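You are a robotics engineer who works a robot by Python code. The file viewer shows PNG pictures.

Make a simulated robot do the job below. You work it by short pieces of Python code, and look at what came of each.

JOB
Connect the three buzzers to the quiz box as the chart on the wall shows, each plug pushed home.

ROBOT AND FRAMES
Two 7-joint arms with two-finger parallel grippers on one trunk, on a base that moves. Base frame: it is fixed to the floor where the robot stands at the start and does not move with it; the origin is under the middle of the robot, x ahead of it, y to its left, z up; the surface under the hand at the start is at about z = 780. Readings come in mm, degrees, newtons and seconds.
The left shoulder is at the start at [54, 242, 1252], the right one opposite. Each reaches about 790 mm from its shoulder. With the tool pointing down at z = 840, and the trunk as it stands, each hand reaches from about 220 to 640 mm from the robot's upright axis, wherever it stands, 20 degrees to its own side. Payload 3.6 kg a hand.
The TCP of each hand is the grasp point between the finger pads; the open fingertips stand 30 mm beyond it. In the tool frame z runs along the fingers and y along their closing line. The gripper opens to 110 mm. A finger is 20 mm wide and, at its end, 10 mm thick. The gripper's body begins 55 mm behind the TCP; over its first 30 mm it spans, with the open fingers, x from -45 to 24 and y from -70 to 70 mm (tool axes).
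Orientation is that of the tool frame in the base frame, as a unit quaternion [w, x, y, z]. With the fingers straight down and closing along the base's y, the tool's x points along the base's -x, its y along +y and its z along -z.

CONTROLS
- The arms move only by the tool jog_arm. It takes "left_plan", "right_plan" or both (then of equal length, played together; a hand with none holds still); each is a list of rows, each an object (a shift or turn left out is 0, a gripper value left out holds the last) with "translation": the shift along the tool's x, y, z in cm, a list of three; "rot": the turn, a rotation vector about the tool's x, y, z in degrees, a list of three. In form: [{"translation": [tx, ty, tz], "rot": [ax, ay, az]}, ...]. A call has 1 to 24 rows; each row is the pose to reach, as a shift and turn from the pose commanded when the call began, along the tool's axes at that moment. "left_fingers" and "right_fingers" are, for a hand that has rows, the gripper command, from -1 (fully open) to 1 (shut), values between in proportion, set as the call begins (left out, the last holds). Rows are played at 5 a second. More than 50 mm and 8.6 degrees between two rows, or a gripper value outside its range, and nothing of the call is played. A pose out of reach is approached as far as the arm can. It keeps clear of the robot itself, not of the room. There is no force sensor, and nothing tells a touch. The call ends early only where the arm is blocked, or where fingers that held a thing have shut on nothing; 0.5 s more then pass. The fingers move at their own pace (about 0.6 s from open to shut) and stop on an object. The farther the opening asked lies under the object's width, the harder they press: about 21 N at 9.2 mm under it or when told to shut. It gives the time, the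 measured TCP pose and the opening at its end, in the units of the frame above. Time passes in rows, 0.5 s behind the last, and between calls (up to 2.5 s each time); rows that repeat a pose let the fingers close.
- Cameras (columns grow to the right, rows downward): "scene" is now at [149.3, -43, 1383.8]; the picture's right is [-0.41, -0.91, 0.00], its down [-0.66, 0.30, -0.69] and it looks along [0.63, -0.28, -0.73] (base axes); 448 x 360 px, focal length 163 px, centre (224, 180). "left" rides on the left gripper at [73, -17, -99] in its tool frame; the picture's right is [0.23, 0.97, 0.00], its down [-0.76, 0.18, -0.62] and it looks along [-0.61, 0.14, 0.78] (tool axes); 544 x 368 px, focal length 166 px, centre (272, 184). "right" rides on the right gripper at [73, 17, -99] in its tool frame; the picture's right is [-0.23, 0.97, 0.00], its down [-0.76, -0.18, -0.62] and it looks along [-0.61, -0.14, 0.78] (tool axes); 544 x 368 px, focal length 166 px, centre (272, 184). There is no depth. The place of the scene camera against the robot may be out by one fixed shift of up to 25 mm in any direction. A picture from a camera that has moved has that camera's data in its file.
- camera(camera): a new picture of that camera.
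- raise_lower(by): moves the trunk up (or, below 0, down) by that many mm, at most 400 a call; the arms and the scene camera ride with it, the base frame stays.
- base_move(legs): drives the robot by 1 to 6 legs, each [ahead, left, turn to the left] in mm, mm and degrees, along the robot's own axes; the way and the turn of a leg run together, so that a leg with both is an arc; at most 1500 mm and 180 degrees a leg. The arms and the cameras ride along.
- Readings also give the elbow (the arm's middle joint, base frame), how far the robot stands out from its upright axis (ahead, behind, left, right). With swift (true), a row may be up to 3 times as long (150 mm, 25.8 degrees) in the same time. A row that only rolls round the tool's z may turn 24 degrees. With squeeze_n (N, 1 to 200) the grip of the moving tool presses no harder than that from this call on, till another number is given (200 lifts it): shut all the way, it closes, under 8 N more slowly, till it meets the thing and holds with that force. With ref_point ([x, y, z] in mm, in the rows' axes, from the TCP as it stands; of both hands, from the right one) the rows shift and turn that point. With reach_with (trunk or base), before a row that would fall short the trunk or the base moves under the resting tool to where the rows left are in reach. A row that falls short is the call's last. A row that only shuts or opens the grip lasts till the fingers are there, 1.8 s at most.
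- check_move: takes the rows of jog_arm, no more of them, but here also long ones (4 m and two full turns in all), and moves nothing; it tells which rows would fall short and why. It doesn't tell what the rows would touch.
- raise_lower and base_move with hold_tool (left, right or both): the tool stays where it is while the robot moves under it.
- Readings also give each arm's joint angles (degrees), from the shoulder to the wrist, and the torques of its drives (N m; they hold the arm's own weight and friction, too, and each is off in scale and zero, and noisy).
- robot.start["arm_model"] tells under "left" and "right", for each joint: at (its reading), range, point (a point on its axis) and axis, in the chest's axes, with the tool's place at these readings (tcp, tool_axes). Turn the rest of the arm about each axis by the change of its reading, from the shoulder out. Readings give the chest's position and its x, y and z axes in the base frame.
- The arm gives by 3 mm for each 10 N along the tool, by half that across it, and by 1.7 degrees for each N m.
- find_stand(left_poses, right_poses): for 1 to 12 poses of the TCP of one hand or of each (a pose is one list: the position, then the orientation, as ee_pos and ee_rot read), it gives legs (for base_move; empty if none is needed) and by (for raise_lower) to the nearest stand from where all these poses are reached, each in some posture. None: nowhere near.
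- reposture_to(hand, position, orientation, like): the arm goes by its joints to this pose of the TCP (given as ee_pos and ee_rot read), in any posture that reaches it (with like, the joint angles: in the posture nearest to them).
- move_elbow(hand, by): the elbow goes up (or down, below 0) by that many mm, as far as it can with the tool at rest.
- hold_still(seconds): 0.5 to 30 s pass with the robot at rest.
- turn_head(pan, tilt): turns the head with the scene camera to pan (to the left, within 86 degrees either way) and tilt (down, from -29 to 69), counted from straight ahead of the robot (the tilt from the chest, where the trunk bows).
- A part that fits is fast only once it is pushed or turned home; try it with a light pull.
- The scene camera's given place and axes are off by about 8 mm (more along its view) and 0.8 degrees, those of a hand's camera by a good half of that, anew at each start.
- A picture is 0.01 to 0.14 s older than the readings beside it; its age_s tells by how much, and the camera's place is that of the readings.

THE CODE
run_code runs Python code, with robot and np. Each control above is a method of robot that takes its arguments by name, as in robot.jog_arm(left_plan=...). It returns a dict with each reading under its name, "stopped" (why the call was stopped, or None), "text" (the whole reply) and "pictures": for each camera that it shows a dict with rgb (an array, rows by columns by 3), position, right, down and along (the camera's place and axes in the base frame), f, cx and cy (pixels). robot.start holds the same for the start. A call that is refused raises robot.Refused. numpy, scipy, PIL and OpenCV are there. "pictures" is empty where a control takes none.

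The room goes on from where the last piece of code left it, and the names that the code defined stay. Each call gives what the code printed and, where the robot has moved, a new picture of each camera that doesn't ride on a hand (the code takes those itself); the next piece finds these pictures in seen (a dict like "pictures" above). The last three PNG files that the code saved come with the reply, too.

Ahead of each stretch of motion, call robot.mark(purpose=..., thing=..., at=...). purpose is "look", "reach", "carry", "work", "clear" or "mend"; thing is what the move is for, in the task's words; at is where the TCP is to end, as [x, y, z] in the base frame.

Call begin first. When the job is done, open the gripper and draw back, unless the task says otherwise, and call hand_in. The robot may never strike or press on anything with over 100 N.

Request:
begin()

```text
The code runs in /workdir/runs/start0.
time: 0.0
left_ee_pos: [498.0, 355.6, 1126.8]
left_ee_rot: [0.0, 0.0, 1.0, 0.0]
left_width: 109.9
left_joint angles: [91.5, 56.5, -72.6, 90.7, 135.8, -131.2, 81.6]
left_joint torques: [12.21, 1.33, 4.31, 1.09, 0.16, 0.08, -0.17]
left_elbow: [248.5, 484.1, 1246.0]
right_ee_pos: [273.5, -387.8, 1135.6]
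right_ee_rot: [0.0, 0.0, 1.0, 0.0]
right_width: 110.1
right_joint angles: [24.4, 124.2, -19.7, 137.2, -88.4, 81.5, -172.5]
right_joint torques: [4.32, 7.46, 7.27, -3.2, -0.02, 0.03, 0.09]
right_elbow: [26.4, -505.4, 1419.2]
trunk travel left (down, up): [-367.0, 396.0]
robot x, y, heading: [2.6, 2.4, 0.0]
stands out: [549.0, 270.0, 557.0, 583.0]
chest position: [35.2, 0.2, 1253.7]
chest axes: [[0.9956, 0.0, -0.0942], [0.0, 1.0, 0.0], [0.0942, 0.0, 0.9956]]
head pan, tilt: [-24.3, 46.5]
at 0 s; pictures: scene
```

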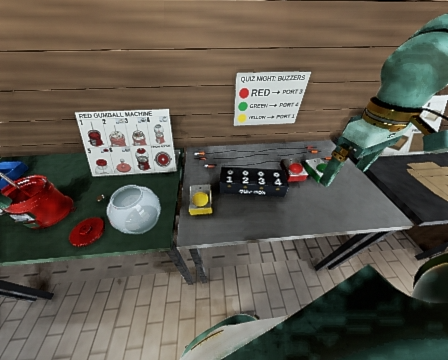

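```python
from PIL import Image
import cv2, json
print(robot.start.keys())
print(robot.start['arm_model'])
def sv(pic,name,box=None,k=2):
    im=Image.fromarray(pic['rgb'])
    if box: im=im.crop(box)
    im=im.resize((im.width*k,im.height*k),Image.BICUBIC); im.save(name)
s0=robot.camera(camera='scene')['pictures']['scene']
print({k:v for k,v in s0.items() if k!='rgb'})
sv(s0,'a.png',(170,60,370,230),6)
r0=robot.camera(camera='right')['pictures']['right']; sv(r0,'b.png')
l0=robot.camera(camera='left')['pictures']['left']; sv(l0,'c.png')
print({k:v for k,v in r0.items() if k!='rgb'})
```

```text
dict_keys(['stopped', 'text', 'time', 'left_ee_pos', 'left_ee_rot', 'left_width', 'left_joint angles', 'left_joint torques', 'left_elbow', 'right_ee_pos', 'right_ee_rot', 'right_width', 'right_joint angles', 'right_joint torques', 'right_elbow', 'trunk travel left (down, up)', 'robot x, y, heading', 'stands out', 'chest position', 'chest axes', 'head pan, tilt', 'pictures', 'arm_model'])
{'left': {'at': [91.48, 56.46, -72.61, 90.74, 135.78, -131.23, 81.55], 'range': [[-66.0, 170.0], [-23.0, 147.0], [-147.0, 147.0], [2.0, 144.0], [-164.0, 164.0], [-164.0, 164.0], [-172.0, 172.0]], 'point': [[19.5, 173.7, 0.2], [19.5, 241.7, 0.2], [71.2, 319.7, 1.6], [214.8, 486.4, 14.1], [303.1, 460.9, 44.0], [455.9, 355.6, 106.6], [461.1, 355.6, 51.8]], 'axis': [[0.0, -1.0, 0.0], [-0.0262, 0.0, 0.9997], [-0.5524, -0.8335, -0.0145], [0.274, -0.1651, -0.9474], [-0.7801, 0.538, -0.3194], [-0.8999, -0.1277, 0.417], [-0.0946, 0.0002, 0.9955]], 'slides': [False, False, False, False, False, False, False], 'tcp': [473.8, 355.5, -82.6], 'tool_axes': [[-0.9955, -0.0007, -0.0946], [-0.0007, 1.0, -0.0003], [0.0946, -0.0002, -0.9955]]}, 'right': {'at': [24.42, 124.21, -19.72, 137.2, -88.43, 81.53, -172.46], 'range':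 [[-66.0, 170.0], [-23.0, 147.0], [-147.0, 147.0], [2.0, 144.0], [-164.0, 164.0], [-164.0, 164.0], [-172.0, 172.0]], 'point': [[19.5, -173.7, 0.2], [19.5, -241.7, 0.2], [-2.3, -319.1, 48.1], [-24.7, -505.2, 163.9], [68.1, -481.6, 150.8], [230.9, -388.1, 95.2], [236.1, -388.1, 40.5]], 'axis': [[0.0, -1.0, 0.0], [-0.9104, 0.0, -0.4137], [-0.2326, -0.827, 0.5119], [-0.0148, 0.5293, 0.8483], [0.8314, 0.4779, -0.2836], [-0.0654, 0.8584, -0.5088], [0.0942, -0.0002, -0.9956]], 'slides': [False, False, False, False, False, False, False], 'tcp': [248.8, -388.1, -93.9], 'tool_axes': [[-0.9956, 0.0008, -0.0942], [0.0008, 1.0, -0.0002], [0.0942, -0.0002, -0.9956]]}}
{'position': array([ 149.3,  -43. , 1383.8]), 'right': array([-4.115e-01, -9.114e-01,  1.000e-04]), 'down': array([-0.6611,  0.2983, -0.6885]), 'along': array([ 0.6274, -0.2834, -0.7253]), 'f': 163.4, 'cx': 224.0, 'cy': 180.0, 'age_s': 0.038}
{'position': array([ 200.2, -371.1, 1236.8]), 'right': array([ 2.262e-01,  9.741e-01, -9.000e-04]), 'down': array([ 0.7621, -0.1764,  0.623 ]), 'along': array([ 0.6067, -0.1416, -0.7822]), 'f': 166.4, 'cx': 272.0, 'cy': 184.0, 'age_s': 0.039}
at 0 s; pictures: a.png, b.png, c.png
```

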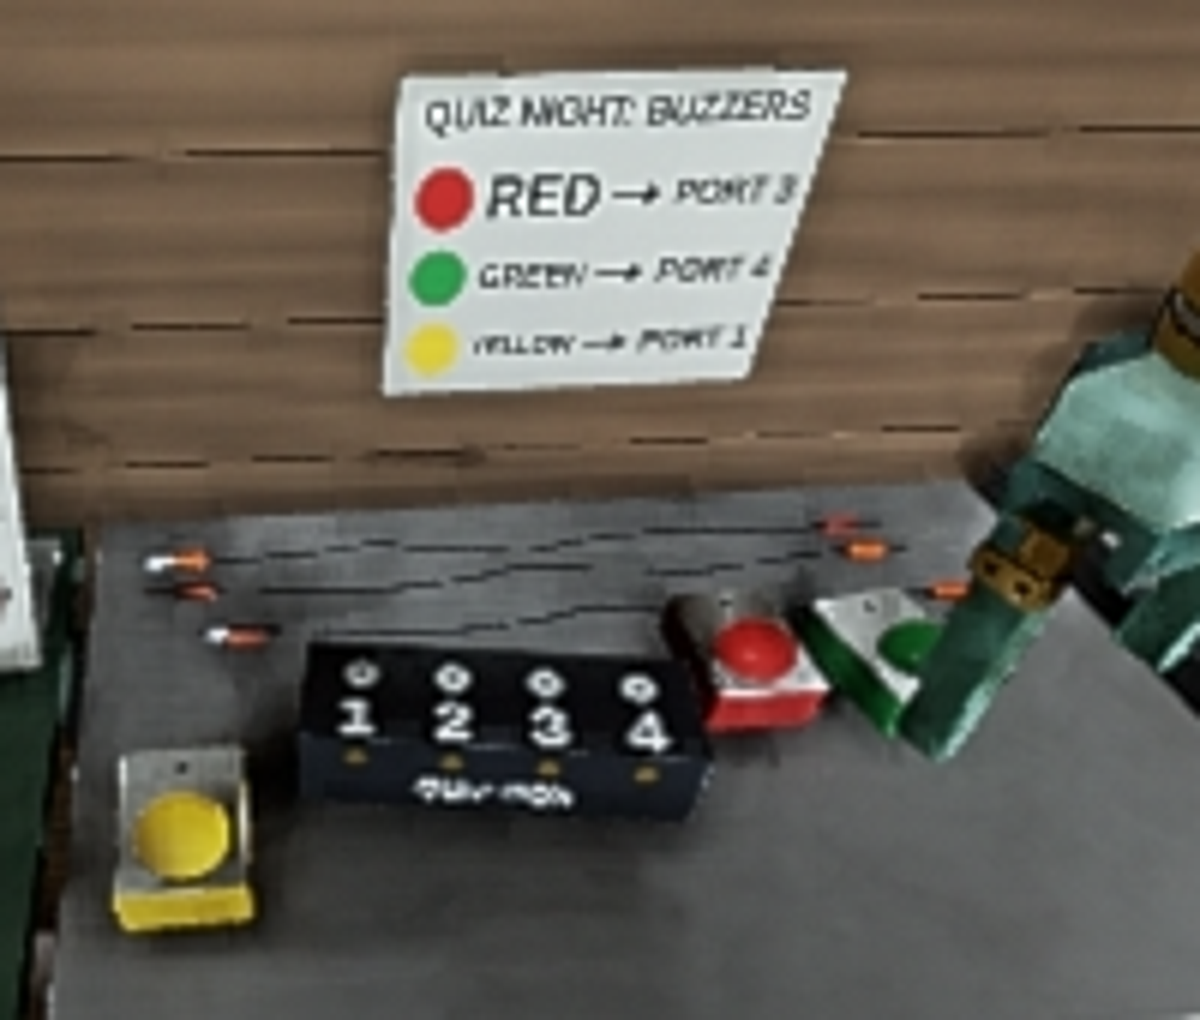

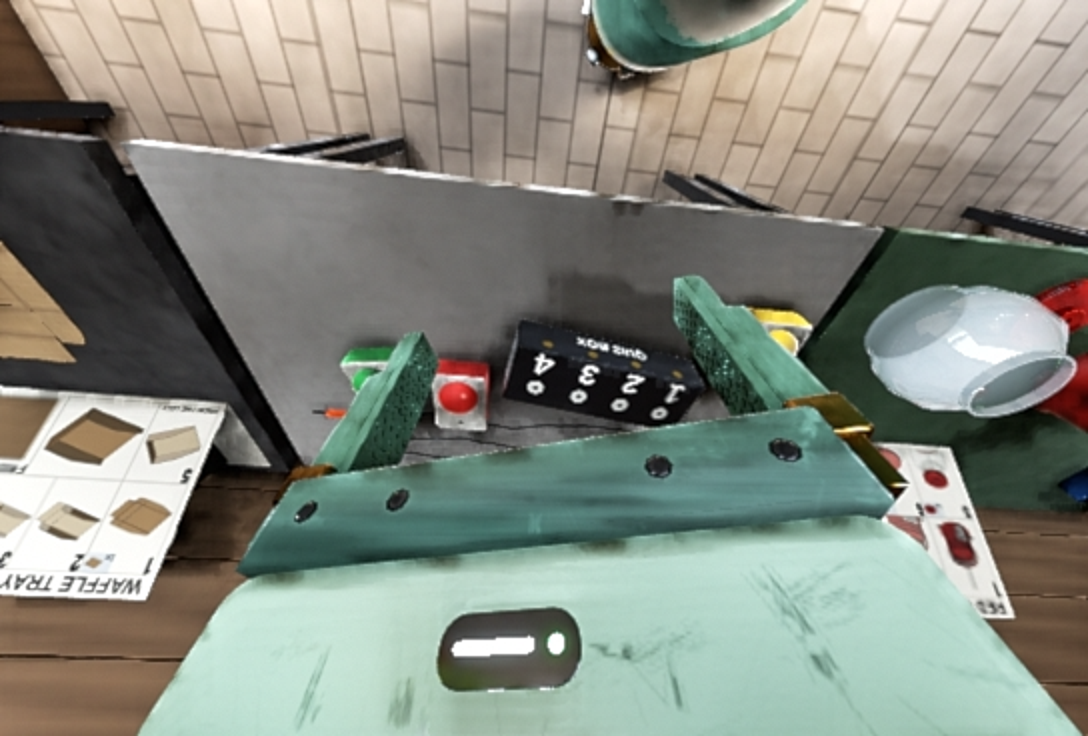

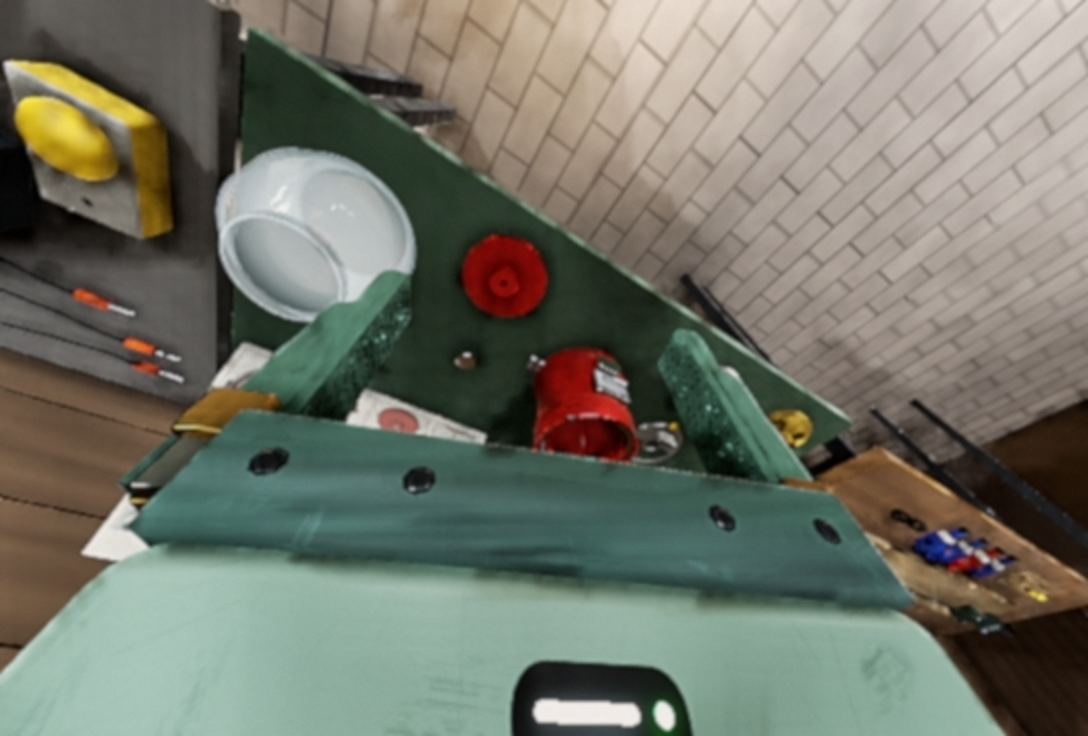

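```python
from scipy.spatial.transform import Rotation as Rot, Slerp
np.set_printoptions(precision=1,suppress=True,linewidth=150)
def ray(p,u,v):
    d=p['along']+p['right']*(u-p['cx'])/p['f']+p['down']*(v-p['cy'])/p['f']
    return np.array(p['position'],float), d/np.linalg.norm(d)
def onz(p,u,v,z):
    o,d=ray(p,u,v); return o+d*(z-o[2])/d[2]
def proj(p,X):
    X=np.asarray(X,float)-p['position']
    w=X@p['along']
    return np.stack([p['cx']+p['f']*(X@p['right'])/w,p['cy']+p['f']*(X@p['down'])/w],-1)
def tri(*obs):
    A=np.zeros((3,3));b=np.zeros(3);rs=[]
    for p,u,v in obs:
        o,d=ray(p,u,v);M=np.eye(3)-np.outer(d,d);A+=M;b+=M@o;rs.append((o,M))
    X=np.linalg.solve(A,b)
    return X,[round(float(np.linalg.norm(M@(X-o))),1) for o,M in rs]
def ortho(p,z,xr,yr,s=1.0,name=None,grid=50):
    # top view: up = +x, left = +y ; s px per mm
    xs=np.arange(xr[1],xr[0],-1/s); ys=np.arange(yr[1],yr[0],-1/s)
    X,Y=np.meshgrid(xs,ys,indexing='ij')
    P=np.stack([X,Y,np.full_like(X,z)],-1)
    uv=proj(p,P)-0.5
    im=cv2.remap(p['rgb'],uv[...,0].astype('f4'),uv[...,1].astype('f4'),cv2.INTER_CUBIC)
    im=np.ascontiguousarray(im)
    if grid:
        for x in range(int(np.ceil(xr[0]/grid))*grid,int(xr[1]),grid):
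            r=int((xr[1]-x)*s); cv2.putText(im,str(x),(0,r),0,0.4,(0,255,255),1)
            for y in range(int(np.ceil(yr[0]/grid))*grid,int(yr[1]),grid):
                c=int((yr[1]-y)*s); cv2.drawMarker(im,(c,r),(0,255,255),cv2.MARKER_CROSS,5,1)
        for y in range(int(np.ceil(yr[0]/grid))*grid,int(yr[1]),grid):
            c=int((yr[1]-y)*s); cv2.putText(im,str(y),(c-10,12),0,0.4,(0,255,255),1)
    if name: Image.fromarray(im).save(name)
    return im
def zoom(p,box,k,name=None,step=10,gam=1.0,marks=()):
    a=p['rgb']
    if gam!=1: a=(255*(a/255.)**gam).astype('u1')
    im=Image.fromarray(a).crop(box); im=np.array(im.resize((im.width*k,im.height*k),Image.BICUBIC))
    for u in range(-(-box[0]//step)*step,box[2],step):
        c=(u-box[0])*k; cv2.line(im,(c,0),(c,8),(0,255,255),1); cv2.putText(im,str(u),(c-10,20),0,0.4,(0,255,255),1)
    for v in range(-(-box[1]//step)*step,box[3],step):
        r=(v-box[1])*k; cv2.line(im,(0,r),(8,r),(0,255,255),1); cv2.putText(im,str(v),(10,r+4),0,0.4,(0,255,255),1)
    for m in marks:
        cv2.drawMarker(im,(int(round((m[0]-box[0])*k)),int(round((m[1]-box[1])*k))),(255,0,255),cv2.MARKER_CROSS,9,1)
    if name: Image.fromarray(im).save(name)
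    return im
ortho(s0,780,(100,850),(-850,250),1.1,'a.png')
ortho(r0,780,(100,850),(-850,250),1.1,'b.png')
ortho(l0,780,(300,850),(-250,250),2,'c.png');
```

```text
at 0 s; pictures: a.png, b.png, c.png
```

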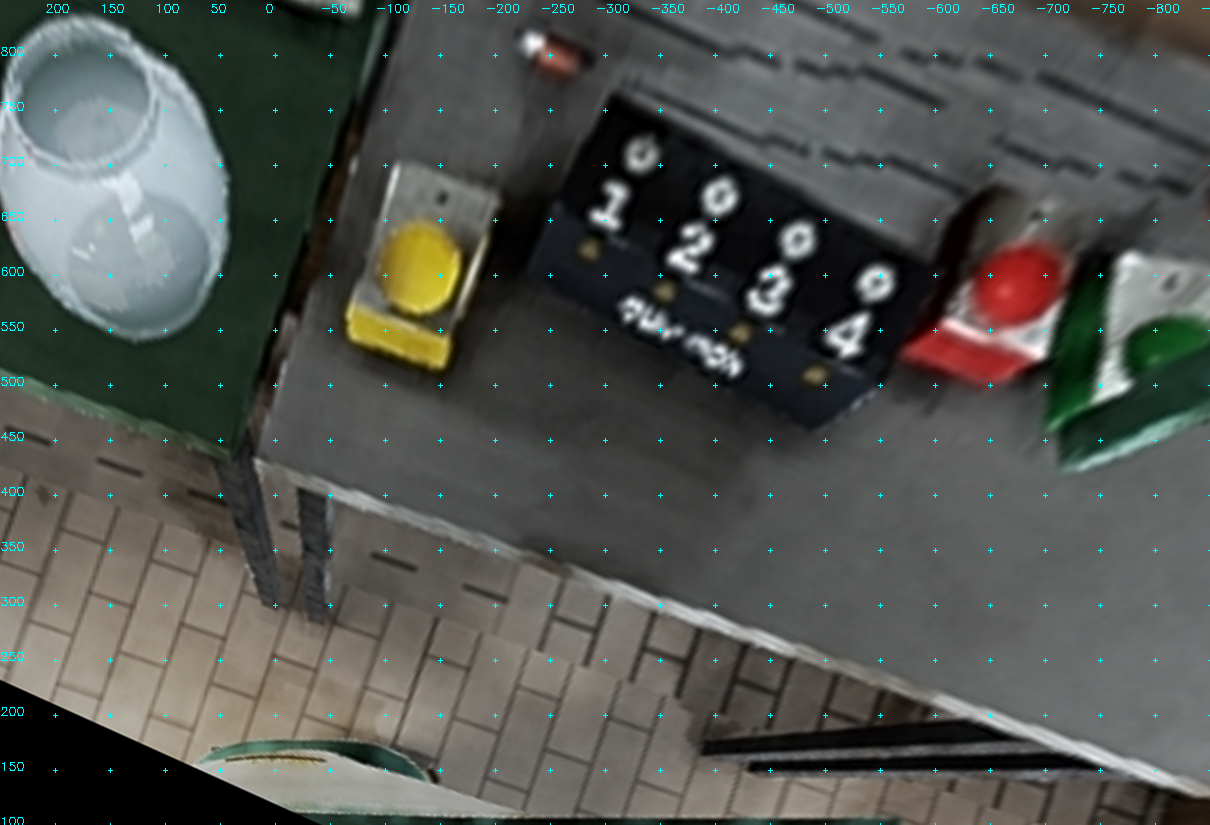

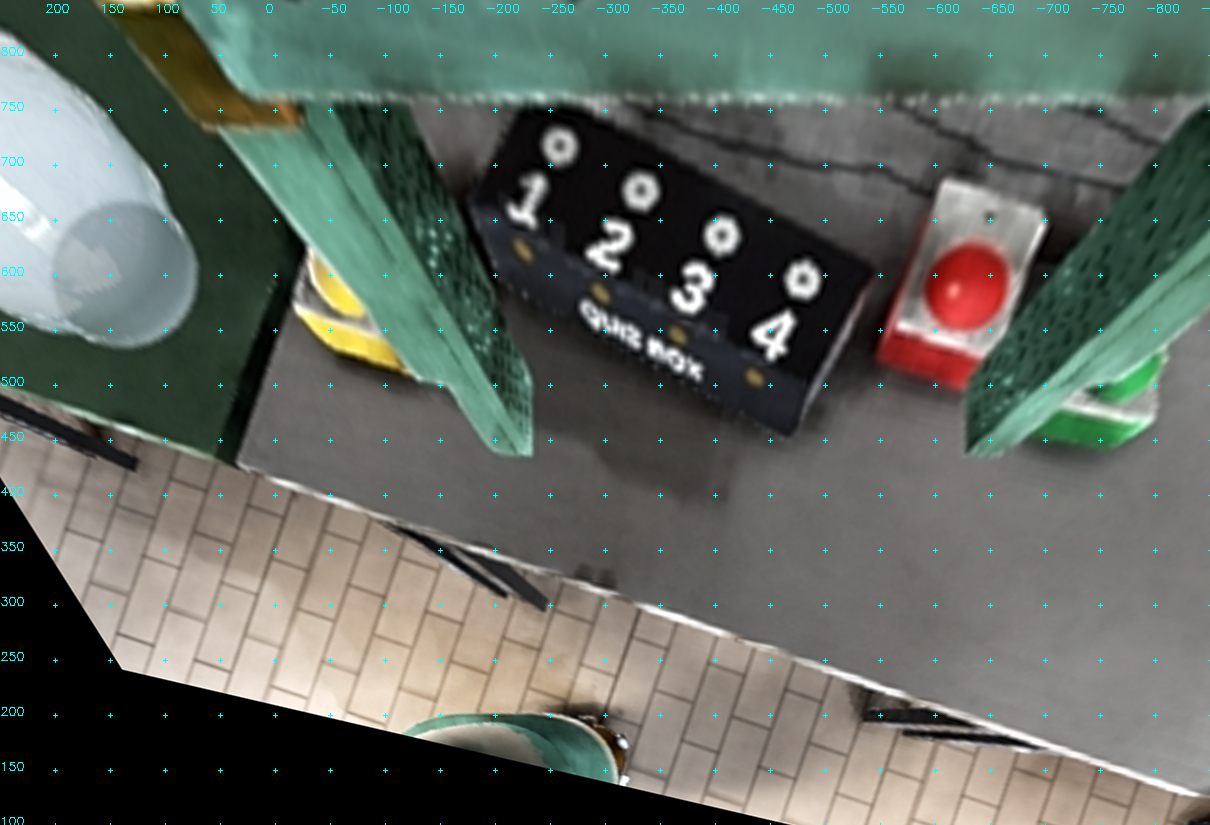

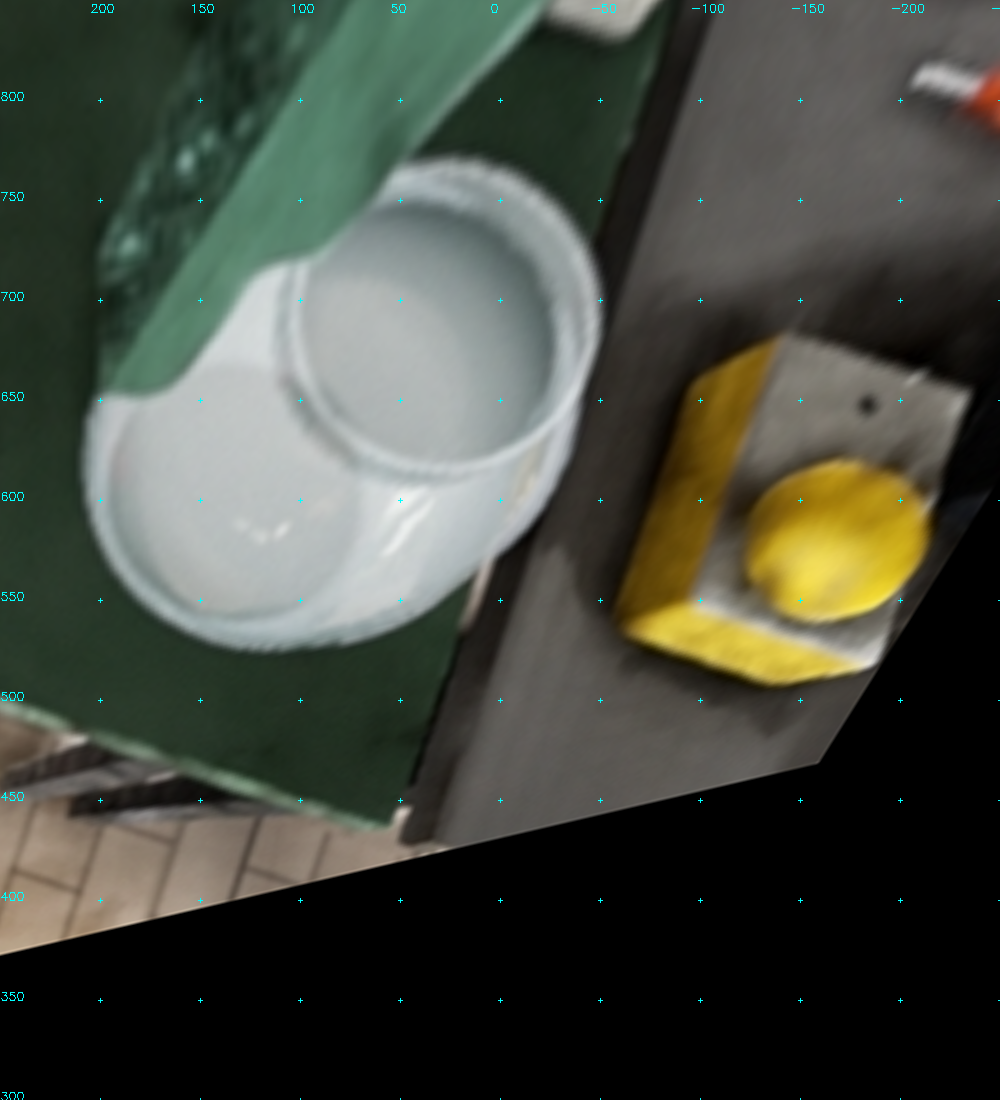

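```python
TH=-18.9
RT=Rot.from_euler('z',TH,degrees=True).as_matrix()   # table axes in base
def toT(p):
    q=dict(p)
    for k in ('position','right','down','along'): q[k]=RT.T@np.array(p[k],float)
    return q
S0,R0,L0=toT(s0),toT(r0),toT(l0)
ortho(S0,780,(350,1150),(-900,300),1.1,'a.png')
zoom(l0,(0,110,120,210),10,'b.png')
zoom(r0,(140,150,370,240),6,'c.png');
```

```text
at 0 s; pictures: a.png, b.png, c.png
```

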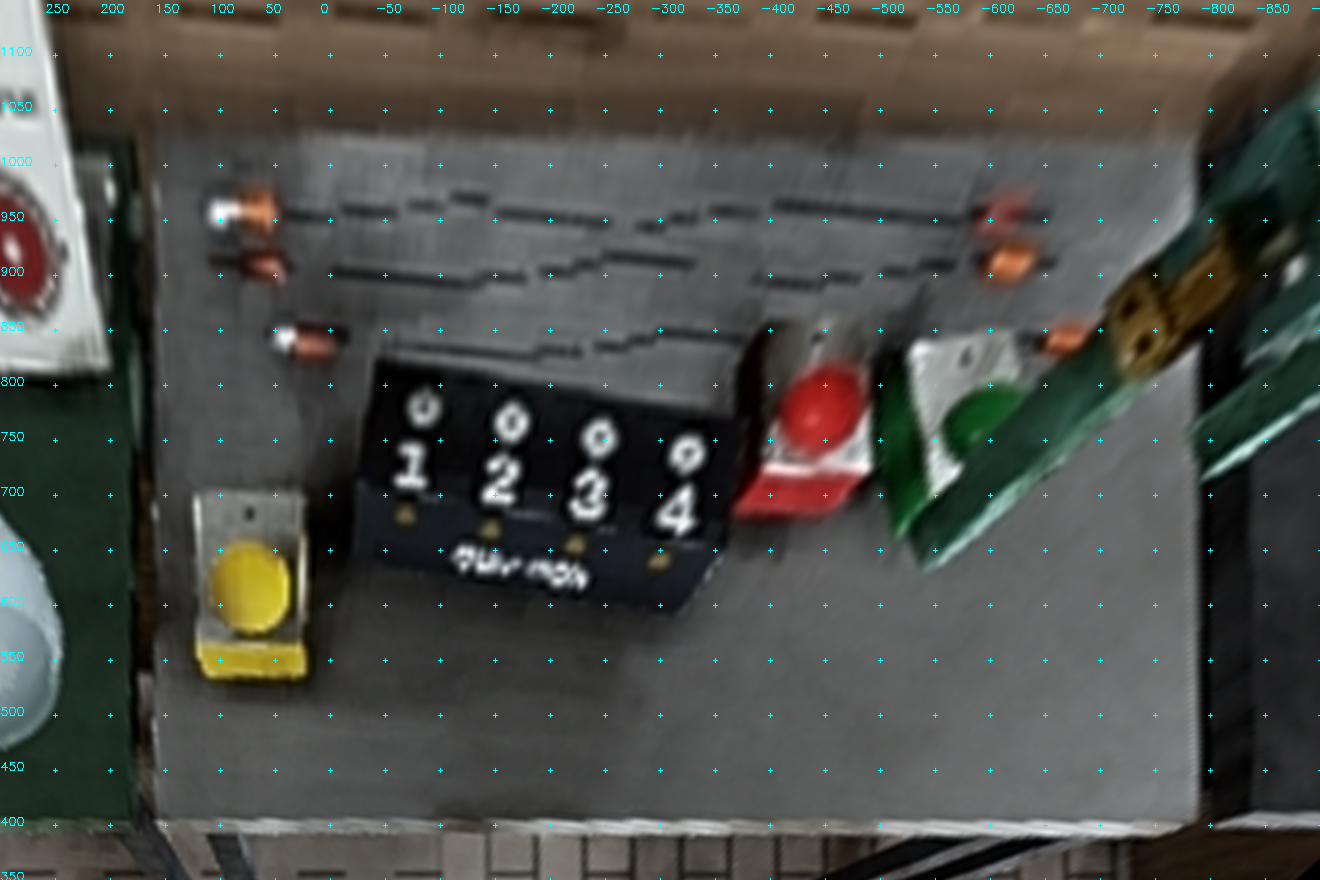

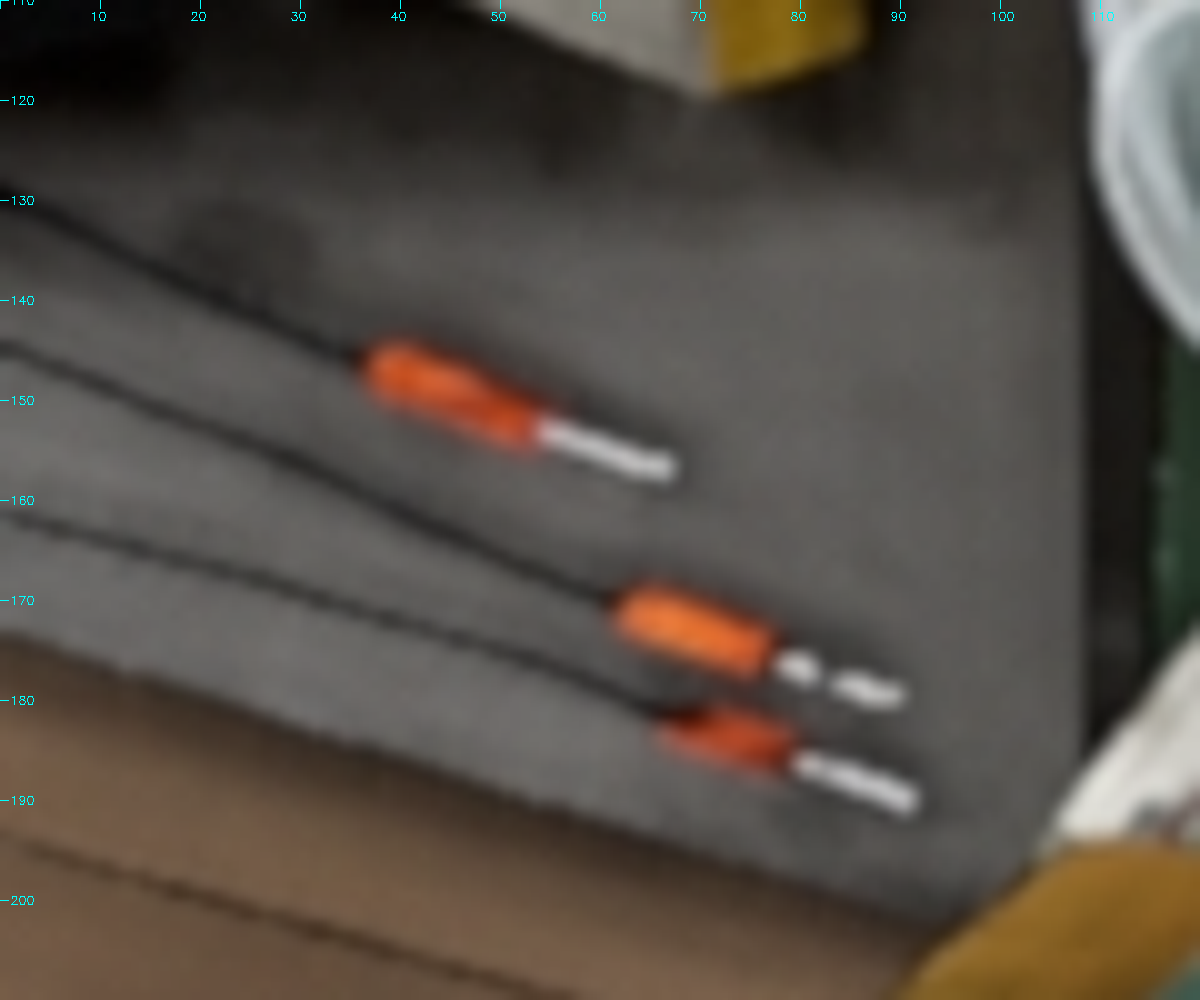

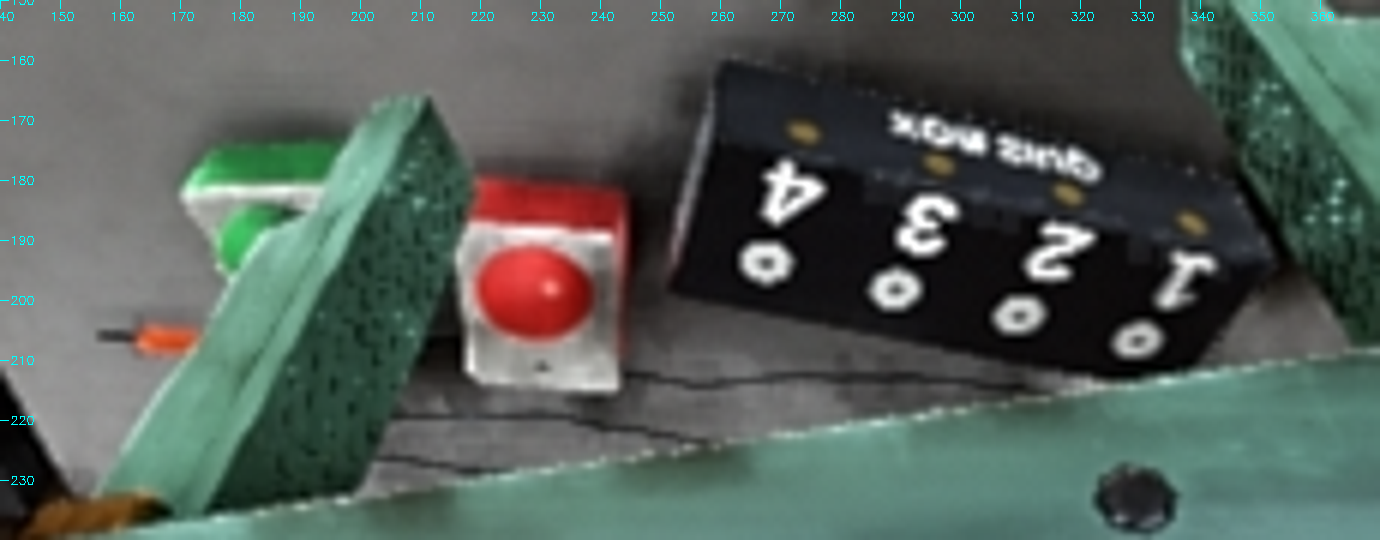

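```python
def su(x,y): return (170+x/6,60+y/6)
def ru(x,y): return (140+x/6,150+y/6)
def lu(x,y): return (x/10,110+y/10)
for n,a,b in [('p1',su(362,673),ru(1138,340)),('p2',su(453,678),ru(1020,314)),('p3',su(545,683),ru(896,288)),('p4',su(638,689),ru(767,263)),('red',su(725,602),ru(543,366))]:
    print(n,tri((S0,*a),(R0,*b)))
print('yel',tri((S0,*su(181,768)),(L0,44,101.5)))
for n,a,b in [('AL',su(248,635),lu(452,397)),('BL',su(196,592),lu(693,632)),('CL',su(190,561),lu(728,742))]:
    print(n,tri((S0,*a),(L0,*b)),onz(L0,*b,787),onz(S0,*a,787))
for a in [lu(362,362),lu(540,428),lu(678,470),lu(612,603),lu(775,660),lu(905,697),lu(657,718),lu(797,760),lu(920,803)]: print(onz(L0,*a,787))
print('wall',onz(L0,*lu(0,635),780),onz(L0,*lu(900,925),780))
print('AR',onz(R0,*ru(98,335),787),onz(R0,*ru(137,338),787))
def q_of(R):
    x,y,z,w=Rot.from_matrix(R).as_quat(); return [float(w),float(x),float(y),float(z)]
def R_of(q): return Rot.from_quat([q[1],q[2],q[3],q[0]]).as_matrix()
def Rpick(az,th):
    # plug points along azimuth az (table frame), fingers tilted th from vertical toward the tip, camera above
    h=np.array([np.cos(np.radians(az)),np.sin(np.radians(az)),0]);t=np.radians(th);u=np.array([0,0,1.])
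    z=h*np.sin(t)-u*np.cos(t);x=h*np.cos(t)+u*np.sin(t)
    return np.stack([x,np.cross(z,x),z],1)
def poseB(P,R): return [float(v) for v in RT@np.array(P,float)]+q_of(RT@R)
for hand in ('left','right'):
  for n,P,az in [('CL',(945,50,808),90),('CR',(945,-580,808),-90),('AL',(835,0,808),90)]:
    r=robot.find_stand(**{hand+'_poses':[poseB(P,Rpick(az,50))]})
    print(hand,n,r['text'])
```

```text
p1 (array([670.2, -69.8, 879.4]), [4.8, 4.8])
p2 (array([ 657.3, -135.4,  880.4]), [5.0, 5.0])
p3 (array([ 644.8, -200.9,  881.5]), [5.0, 5.0])
p4 (array([ 631.9, -265.7,  883.4]), [4.0, 4.0])
red (array([ 749.3, -383.7,  856.2]), [5.6, 5.6])
yel (array([645.4,  69.9, 817.8]), [3.6, 3.6])
AL (array([841.1,  13.5, 779.2]), [0.0, 0.0]) [831.6  21.3 787. ] [832.4  13.4 787. ]
BL (array([913. ,  61.5, 776. ]), [0.2, 0.2]) [898.2  71.1 787. ] [899.   60.5 787. ]
CL (array([962.9,  67.3, 776.6]), [0.6, 0.6]) [948.5  76.  787. ] [948.1  66.2 787. ]
[830.9   1.6 787. ]
[830.8  41.2 787. ]
[826.9  73.9 787. ]
[897.8  50.6 787. ]
[897.9  92.4 787. ]
[893.7 127.5 787. ]
[948.3  56.9 787. ]
[945.8  95.1 787. ]
[946.9 129.8 787. ]
wall [1029.2 -126.8  780. ] [1034.3  115.7  780. ]
AR [ 819.  -683.8  787. ] [ 819.3 -659.6  787. ]
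left CL legs: [[225.0, -225.0, 0.0], [0.0, 0.0, -60.0]]
by: -100.0
left CR legs: [[150.0, -450.0, 0.0], [0.0, 0.0, -90.0]]
by: -100.0
left AL legs: [[225.0, -300.0, 0.0], [0.0, 0.0, -30.0]]
by: -100.0
right CL legs: [[225.0, -225.0, 0.0], [0.0, 0.0, 30.0]]
by: -100.0
right CR legs: [[150.0, -450.0, 0.0], [0.0, 0.0, 30.0]]
by: -100.0
right AL legs: [[150.0, -150.0, 0.0]]
by: -200.0
at 0 s; pictures: scene
```

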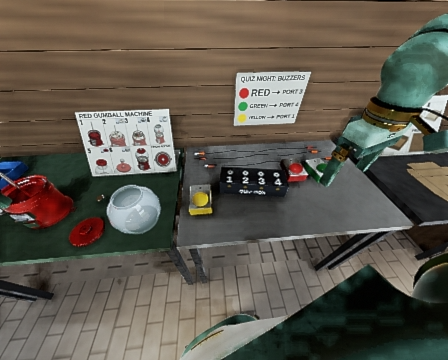

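```python
import time
Rf=Rpick(0,90)
def fs(P,R,hand='left'):
    r=robot.find_stand(**{hand+'_poses':[[float(v) for v in P]+q_of(R)]})
    return r
r=fs((700,242,1250),Rf); print(r)
t0=time.time()
for z in (1250,1150,1050,950,880):
    lo,hi=700,1200;by=None
    for i in range(6):
        m=(lo+hi)/2; r=fs((m,242,z),Rf)
        if r.get('legs')==[]: lo=m;by=r['by']
        else: hi=m
    print(z,lo,by,time.time()-t0)
```

```text
{'stopped': None, 'text': 'legs: []\nby: 0.0', 'legs': [], 'by': 0.0, 'pictures': {}}
1250 746.875 -100.0 1.641284704208374
1150 754.6875 -100.0 3.370131492614746
1050 793.75 -200.0 4.9919373989105225
950 840.625 -300.0 7.694427013397217
880 840.625 -300.0 10.306346893310547
at 0 s; pictures: scene
```

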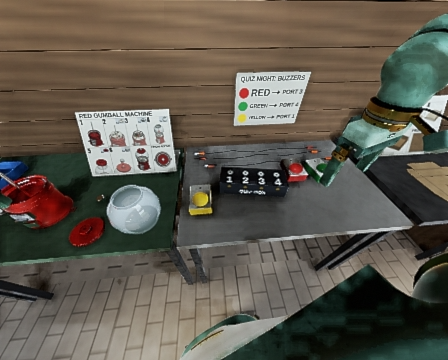

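```python
from scipy.optimize import least_squares
AM=robot.start['arm_model']
def rv(a,ang):
    a=np.asarray(a,float);a=a/np.linalg.norm(a);t=np.radians(ang)
    K=np.array([[0,-a[2],a[1]],[a[2],0,-a[0]],[-a[1],a[0],0]])
    return np.eye(3)+np.sin(t)*K+(1-np.cos(t))*K@K
def fk(h,q):
    m=AM[h];R=np.eye(3);t=np.zeros(3);pts=[]
    for i in range(7):
        p=np.array(m['point'][i]);pts.append(R@p+t)
        Ri=rv(m['axis'][i],q[i]-m['at'][i]); t=t+R@(p-Ri@p); R=R@Ri
    return R@np.array(m['tcp'])+t,R@np.array(m['tool_axes']).T,np.array(pts)
st=robot.start
def chestT(st): return RT.T@np.array(st['chest position']),RT.T@np.array(st['chest axes']).T
def poseT(st,h): return RT.T@np.array(st[h+'_ee_pos']),RT.T@R_of(st[h+'_ee_rot'])
for h in ('left','right'):
    c,C=chestT(st);P,R,pts=fk(h,st[h+'_joint angles']);print(c+C@P,poseT(st,h)[0]);print(np.round(C@R-poseT(st,h)[1],3).tolist())
def swivel(h,pts):
    s,e,w=pts[1],pts[3],pts[5];n=(w-s)/np.linalg.norm(w-s)
    d=np.array([0,0,-1.]);d-=n*(n@d);d/=np.linalg.norm(d);o=np.cross(n,d)*(1 if h=='left' else -1)
    return np.degrees(np.arctan2((e-s)@o,(e-s)@d))
def ik(h,P,R,ch,q0,sw=None,wsw=0.3):
    c,C=ch;Pc=C.T@(P-c);Rc=C.T@R;rg=np.array(AM[h]['range'])
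    q0=np.clip(np.array(q0,float),rg[:,0]+.1,rg[:,1]-.1)
    def f(q):
        p,r,pts=fk(h,q)
        e=[*(p-Pc),*(Rot.from_matrix(r@Rc.T).as_rotvec()*300)]
        if sw is not None: e.append(wsw*(swivel(h,pts)-sw))
        return np.r_[e,0.01*(q-q0)]
    s=least_squares(f,q0,bounds=(rg[:,0],rg[:,1]),max_nfev=60)
    p,r,pts=fk(h,s.x)
    return s.x,np.linalg.norm(s.fun[:6]),(c+pts@C.T),swivel(h,pts)
for h in ('left','right'):
    print(h,'swivel',swivel(h,fk(h,st[h+'_joint angles'])[2]))
    P,R,pts=fk(h,[0,0,0,90,0,0,0]);print(P,np.round(R,2).tolist())
    P,R,pts=fk(h,[10,20,30,90,20,40,50]);print(P,np.round(R,2).tolist())
def Rins(az,th):
    # plug straight down; fingers point toward azimuth az
    h=np.array([np.cos(np.radians(az)),np.sin(np.radians(az)),0]);t=np.radians(th);u=np.array([0,0,1.])
    z=h*np.cos(t)-u*np.sin(t);x=-h*np.sin(t)-u*np.cos(t)
    return np.stack([x,np.cross(z,x),z],1)
ch=(np.array([370,-270,1060.]),rv([0,1,0],15))
for n,P,R in [('CL',(945,55,808),Rpick(90,50)),('AL',(831,5,808),Rpick(90,50)),('mid',(780,-50,980),Rpick(135,0)),('p3',(630,-200,950),Rins(0,50)),('p3',(630,-190,950),Rins(-45,50)),('p3',(630,-190,950),Rins(-90,50)),('y',(630,70,900),Rins(0,50)),('y',(630,70,900),Rins(-45,50))]:
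  for sw in (50,85):
    for q0 in ([90,40,-60,60,130,-100,120],[90,40,-60,60,-10,100,-60]):
        q,e,pts,s=ik('left',np.array(P,float),R,ch,q0,sw);print(n,sw,q,round(e,1),pts[3],round(s))
# body of the gripper in the tool frame, from its camera
for p,h,pp in [(r0,'right',[(290,483),(815,407),(240,572),(895,505),(225,598),(880,520),(140,735),(1003,735)])]:
    P,R=np.array(st[h+'_ee_pos']),R_of(st[h+'_ee_rot'])
    for u,v in pp:
        o,d=ray(p,u/2,v/2);o=R.T@(o-P);d=R.T@d;print(o,o+d*(24-o[0])/d[0])
for z in (100,200,300): print('base',[onz(r0,u/2,v/2,z) for u,v in [(590,10),(620,66),(700,58),(805,0)]])
```

```text
[ 356.9  498.5 1127. ] [ 356.   497.7 1126.8]
[[0.001, -0.003, 0.001], [-0.003, -0.001, -0.001], [-0.001, -0.001, -0.0]]
[ 384.9 -278.  1136.7] [ 384.4 -278.3 1135.6]
[[-0.0, -0.0, 0.0], [-0.0, -0.0, 0.0], [-0.0, 0.0, -0.0]]
left swivel 76.75757156144215
[ 526.9  241.6 -340.8] [[0.0, -0.0, 1.0], [-0.0, 1.0, 0.0], [-1.0, -0.0, 0.0]]
[420.7 593.3 -67.2] [[0.74, 0.51, 0.44], [-0.68, 0.58, 0.45], [-0.03, -0.63, 0.77]]
right swivel 115.27222179932399
[ 526.7 -241.8 -340.7] [[0.0, 0.0, 1.0], [0.0, 1.0, -0.0], [-1.0, 0.0, 0.0]]
[ 420.5 -593.4  -67.2] [[0.74, -0.51, 0.44], [0.68, 0.58, -0.45], [-0.03, 0.63, 0.77]]
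CL 50 [  77.7   11.1  -49.3   47.1   56.3 -144.7  -19.2] 0.0 [673.6   9.8 929.8] 50
CL 50 [ 77.6  11.  -48.9  47.1 120.8 144.8  45.5] 0.0 [673.4   9.5 929.4] 50
CL 85 [  90.2   16.2  -84.6   47.1   86.7 -136.4  -11. ] 0.0 [687.1  31.1 979.4] 85
CL 85 [ 90.   16.2 -84.1  47.1 163.5 136.6  66. ] 0.0 [687.   31.1 978.8] 85
AL 50 [  97.6   27.4 -102.4   87.8  134.  -164.    43.4] 1.5 [ 675.8   90.1 1011.9] 101
AL 50 [ 46.7  -8.6 -10.9  87.8  46.  164.   -1.8] 1.4 [574.9 -80.7 808.4] 2
AL 85 [  97.9   27.3 -102.7   87.8  134.3 -164.    43.6] 0.5 [ 676.2   89.6 1012.9] 101
AL 85 [ 46.7  -8.4 -11.2  87.7  46.3 164.   -1.6] 2.4 [574.9 -79.5 808.2] 2
mid 50 [  96.8   42.1  -57.4  106.   164.  -162.1   90. ] 0.5 [ 636.5  162.7 1035.3] 68
mid 50 [ 153.1   38.5 -131.2  121.2  -91.8   76.8 -172. ] 80.0 [ 575.4  148.7 1234.3] 126
mid 85 [ 113.5   46.8  -79.8  106.   148.1 -131.    63.7] 0.0 [ 620.2  179.4 1095.2] 85
mid 85 [ 153.8   37.9 -132.2  121.2  -91.    75.8 -172. ] 79.9 [ 574.4  146.3 1237.7] 127
p3 50 [ 128.1   14.   -92.4  144.   120.4 -123.4  172. ] 25.4 [ 674.2   19.1 1175.8] 122
p3 50 [ -66.   147.    64.8  144.   164.   118.1 -103.1] 174.1 [ 663.5  119.6 1086.1] 113
p3 85 [ 129.8   13.3  -93.5  144.   119.8 -121.4  172. ] 25.0 [ 671.2   15.2 1184. ] 124
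p3 85 [ -66.   147.    64.6  144.   164.   117.8 -102.8] 174.1 [ 663.5  119.6 1086. ] 113
p3 50 [  70.6   19.8  -39.5  144.   130.9 -156.1  112.9] 56.1 [649.2  59.9 904.5] 51
p3 50 [  71.2   20.5  -40.1  144.   129.1 -153.6  111.2] 56.1 [649.8  63.3 907.7] 52
p3 85 [  99.5   38.7  -68.   144.   105.4 -102.1   89.7] 56.0 [ 649.1  145.8 1041. ] 86
p3 85 [  99.9   38.9  -68.4  144.   105.3 -101.6   89.6] 56.0 [ 648.8  146.4 1042.9] 86
p3 50 [  62.9   35.6  -32.2  142.8  128.4 -114.5   37.7] 0.0 [600.3 140.9 897.4] 50
p3 50 [  62.9   35.7  -32.2  142.8 -127.3  114.5  142. ] 0.0 [600.3 141.  897.5] 50
p3 85 [ 99.3  55.7 -73.5 142.8 118.9 -70.2  16.2] 0.0 [ 587.7  213.7 1043.6] 85
p3 85 [ 99.4  55.7 -73.6 142.8 -99.8  70.1 157.5] 0.0 [ 587.6  213.8 1044. ] 85
y 50 [ 168.   120.7 -136.9  144.   101.3 -103.7   61.5] 76.0 [343.5 250.3 919. ] 50
y 50 [ 14.5 143.9 -36.5 144.  164.   10.3 -39. ] 76.2 [ 414.6  169.8 1296.7] 142
y 85 [ 92.7 108.4 -80.2 144.   89.7 -64.   57.8] 76.0 [ 320.6  276.9 1075.2] 84
y 85 [ 14.  144.2 -36.  144.  164.   10.4 -38.6] 76.1 [ 416.7  168.  1297.9] 142
y 50 [ 155.3  125.9 -124.5  144.   122.6  -94.7   10.1] 0.7 [297.1 238.5 918.8] 50
y 50 [ 155.2  125.9 -124.4  144.  -114.4   94.7  133.1] 0.7 [297.  238.6 919.1] 50
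y 85 [ 93.9 116.7 -84.7 144.  119.  -53.3 -10.6] 0.7 [ 277.3  263.5 1079.9] 85
y 85 [ 93.5 116.7 -84.4 144.  -89.1  53.1 141.3] 0.7 [ 277.3  263.4 1080.7] 85
[  73.3   16.7 -101.2] [ 24.  -50.2 -61.2]
[  73.3   16.7 -101.2] [ 24.   52.  -61.4]
[  73.3   16.7 -101.2] [ 24.  -48.1 -78.5]
[  73.3   16.7 -101.2] [ 24.   51.3 -78.8]
[  73.3   16.7 -101.2] [ 24.  -47.7 -82.3]
[  73.3   16.7 -101.2] [ 24.   48.4 -80.4]
[  73.3   16.7 -101.2] [ 24.  -47.2 -97.2]
[  73.3   16.7 -101.2] [ 24.   44.9 -98.5]
base [array([  57.9, -228. ,  100. ]), array([ 172.2, -167.9,  100. ]), array([202.6,  28.7, 100. ]), array([154.9, 260.2, 100. ])]
base [array([  70.4, -240.6,  200. ]), array([ 174.6, -185.8,  200. ]), array([202.4,  -6.5, 200. ]), array([158.9, 204.7, 200. ])]
base [array([  82.9, -253.2,  300. ]), array([ 177.1, -203.6,  300. ]), array([202.2, -41.6, 300. ]), array([162.9, 149.2, 300. ])]
at 0 s; pictures: none, as the robot has not moved
```

```python
cmd={h:poseT(st,h) for h in ('left','right')}
LOG=[]
def upd(r,show=('left','right')):
    global st
    st=r;LOG.append(r)
    print('t',r['time'],'stopped:',r['stopped'],'chest',chestT(r)[0],'bow %.1f'%np.degrees(np.arcsin(-r['chest axes'][0][2])))
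    for h in show:
        P,R=poseT(r,h);print(' ',h,P,'err',P-cmd[h][0],np.round(np.degrees(Rot.from_matrix(R@cmd[h][1].T).as_rotvec()),2).tolist(),'w',r[h+'_width'],'q',np.array(r[h+'_joint angles']),'elb',RT.T@np.array(r[h+'_elbow']))
def sync(*hs):
    for h in hs or ('left','right'): cmd[h]=poseT(st,h)
def ang(Ra,Rb): return np.degrees(Rot.from_matrix(Ra.T@Rb).magnitude())
def interp(start,wps,ds=45,da=8):
    out=[];P0,R0_=start
    for w in wps:
        P1,R1=np.array(w[0],float),w[1];d=w[2] if len(w)>2 else ds
        n=max(1,int(np.ceil(max(np.linalg.norm(P1-P0)/d,ang(R0_,R1)/da)-1e-6)))
        v=Rot.from_matrix(R0_.T@R1).as_rotvec()
        for i in range(1,n+1): out.append((P0+(P1-P0)*i/n,R0_@Rot.from_rotvec(v*i/n).as_matrix()))
        P0,R0_=P1,R1
    return out
def rows(h,poses):
    P0,R0_=cmd[h]
    return [{'translation':[float(v) for v in R0_.T@(P-P0)/10],'rot':[float(v) for v in np.degrees(Rot.from_matrix(R0_.T@R).as_rotvec())]} for P,R in poses]
def gv(w): return float(np.clip(1-2*w/110,-1,1))
def play(plans,w={},**kw):
    n=max(len(p) for p in plans.values())
    plans={h:p+[p[-1]]*(n-len(p)) for h,p in plans.items()}
    for i in range(0,n,24):
        a={}
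        for h,p in plans.items():
            a[h+'_plan']=rows(h,p[i:i+24])
            if h in w and i==0: a[h+'_fingers']=gv(w[h])
        r=robot.jog_arm(**a,**kw)
        for h,p in plans.items(): cmd[h]=p[i:i+24][-1]
        upd(r,tuple(plans))
        if r['stopped']: print(r['text']);sync(*plans);break
    return r
def go(h,wps,w=None,ds=45,da=8,**kw): return play({h:interp(cmd[h],wps,ds,da)},{} if w is None else {h:w},**kw)
def chk(h,wps):
    r=robot.check_move(**{h+'_plan':rows(h,[(np.array(w[0],float),w[1]) for w in wps])});print(h,r['text']);return r
def mark(purpose,thing,P): robot.mark(purpose=purpose,thing=thing,at=[float(v) for v in RT@np.array(P,float)])
PIC={}
def snap(h,name):
    r=robot.camera(camera=h);p=toT(r['pictures'][h]);p['cam']=h
    rr=r if 'left_ee_pos' in r else st
    p['poses']={k:poseT(rr,k) for k in ('left','right')};p['cmd']=dict(cmd);p['w']={k:rr[k+'_width'] for k in ('left','right')}
    PIC[name]=p;return p
PL=RT.T@np.array([500,300,1150.]);PR=RT.T@np.array([500,-300,1150.])
RL=RT.T@Rpick(90,0);RR=RT.T@Rpick(-90,0)
chk('left',[(PL,RL)]);chk('right',[(PR,RR)])
for sw in (60,80,95): print(ik('right',PR,RR,chestT(st),[90,40,-60,60,130,-100,20],sw)[:2])
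print(robot.camera(camera='left').keys())
```

```text
left every row is in reach
right right hand would fall short: row 1 (row 1: joint 7 at its end (1 is at the shoulder); short by 240.0 mm and 90.0 degrees; another posture of the arm reaches the last pose; with reach_with the robot looks for a place from which the rows are in reach)
(array([  80.5,   45.1,  -51.2,   92.4,  153.7, -164. ,   25.3]), np.float64(0.03298946319749096))
(array([  97.9,   50.8,  -77.7,   92.4,  140.2, -131.4,   -0. ]), np.float64(0.0010974017166995552))
(array([ 114.3,   50.9, -101.2,   92.4,  139.6, -114.1,  -11.7]), np.float64(0.0017825117208205476))
dict_keys(['stopped', 'text', 'taken', 'pictures'])
at 0 s; pictures: scene
```

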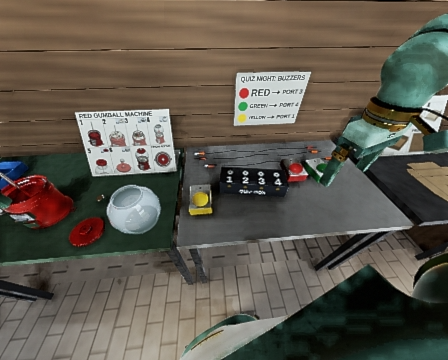

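```python
for h,n in (('scene','s0'),('left','l0'),('right','r0')): snap(h,n)
mark('reach','plugs of the leads',PR)
r=robot.reposture_to(hand='right',position=[500,-300,1150],orientation=q_of(Rpick(-90,0)),like=[103,51,-85,92,140,-125,-4])
cmd['right']=(PR,RR);upd(r)
mark('reach','plugs of the leads',PL)
go('left',[(PL,RL)],w=60)
sv(snap('left','l1'),'a.png');sv(snap('right','r1'),'b.png');snap('scene','s1');
```

```text
t 5.0 stopped: None chest [  33.1   11.6 1253.8] bow 5.4
  left [ 355.6  498.1 1126.7] err [-0.3  0.3 -0.1] [0.0, 0.0, 0.11] w 109.9 q [  91.4   56.5  -72.5   90.7  135.8 -131.3   81.5] elb [  78.3  538.5 1246. ]
  right [ 570.4 -123.1 1149.6] err [ 0.2 -1.2 -0.4] [0.1, -0.05, -0.16] w 110.1 q [ 103.2   51.2  -85.2   92.2  139.4 -125.2   -4.2] elb [ 407.4 -356.9 1285.9]
t 7.9 stopped: None chest [  33.4   11.7 1253.7] bow 5.4
  left [ 377.3  446.8 1150.7] err [1.4 1.  0.7] [0.05, 0.1, 0.0] w 60.1 q [  91.    49.   -67.3   91.8  142.3 -141.     6.6] elb [ 112.1  526.2 1245.6]
at 8 s; pictures: scene, a.png, b.png
```

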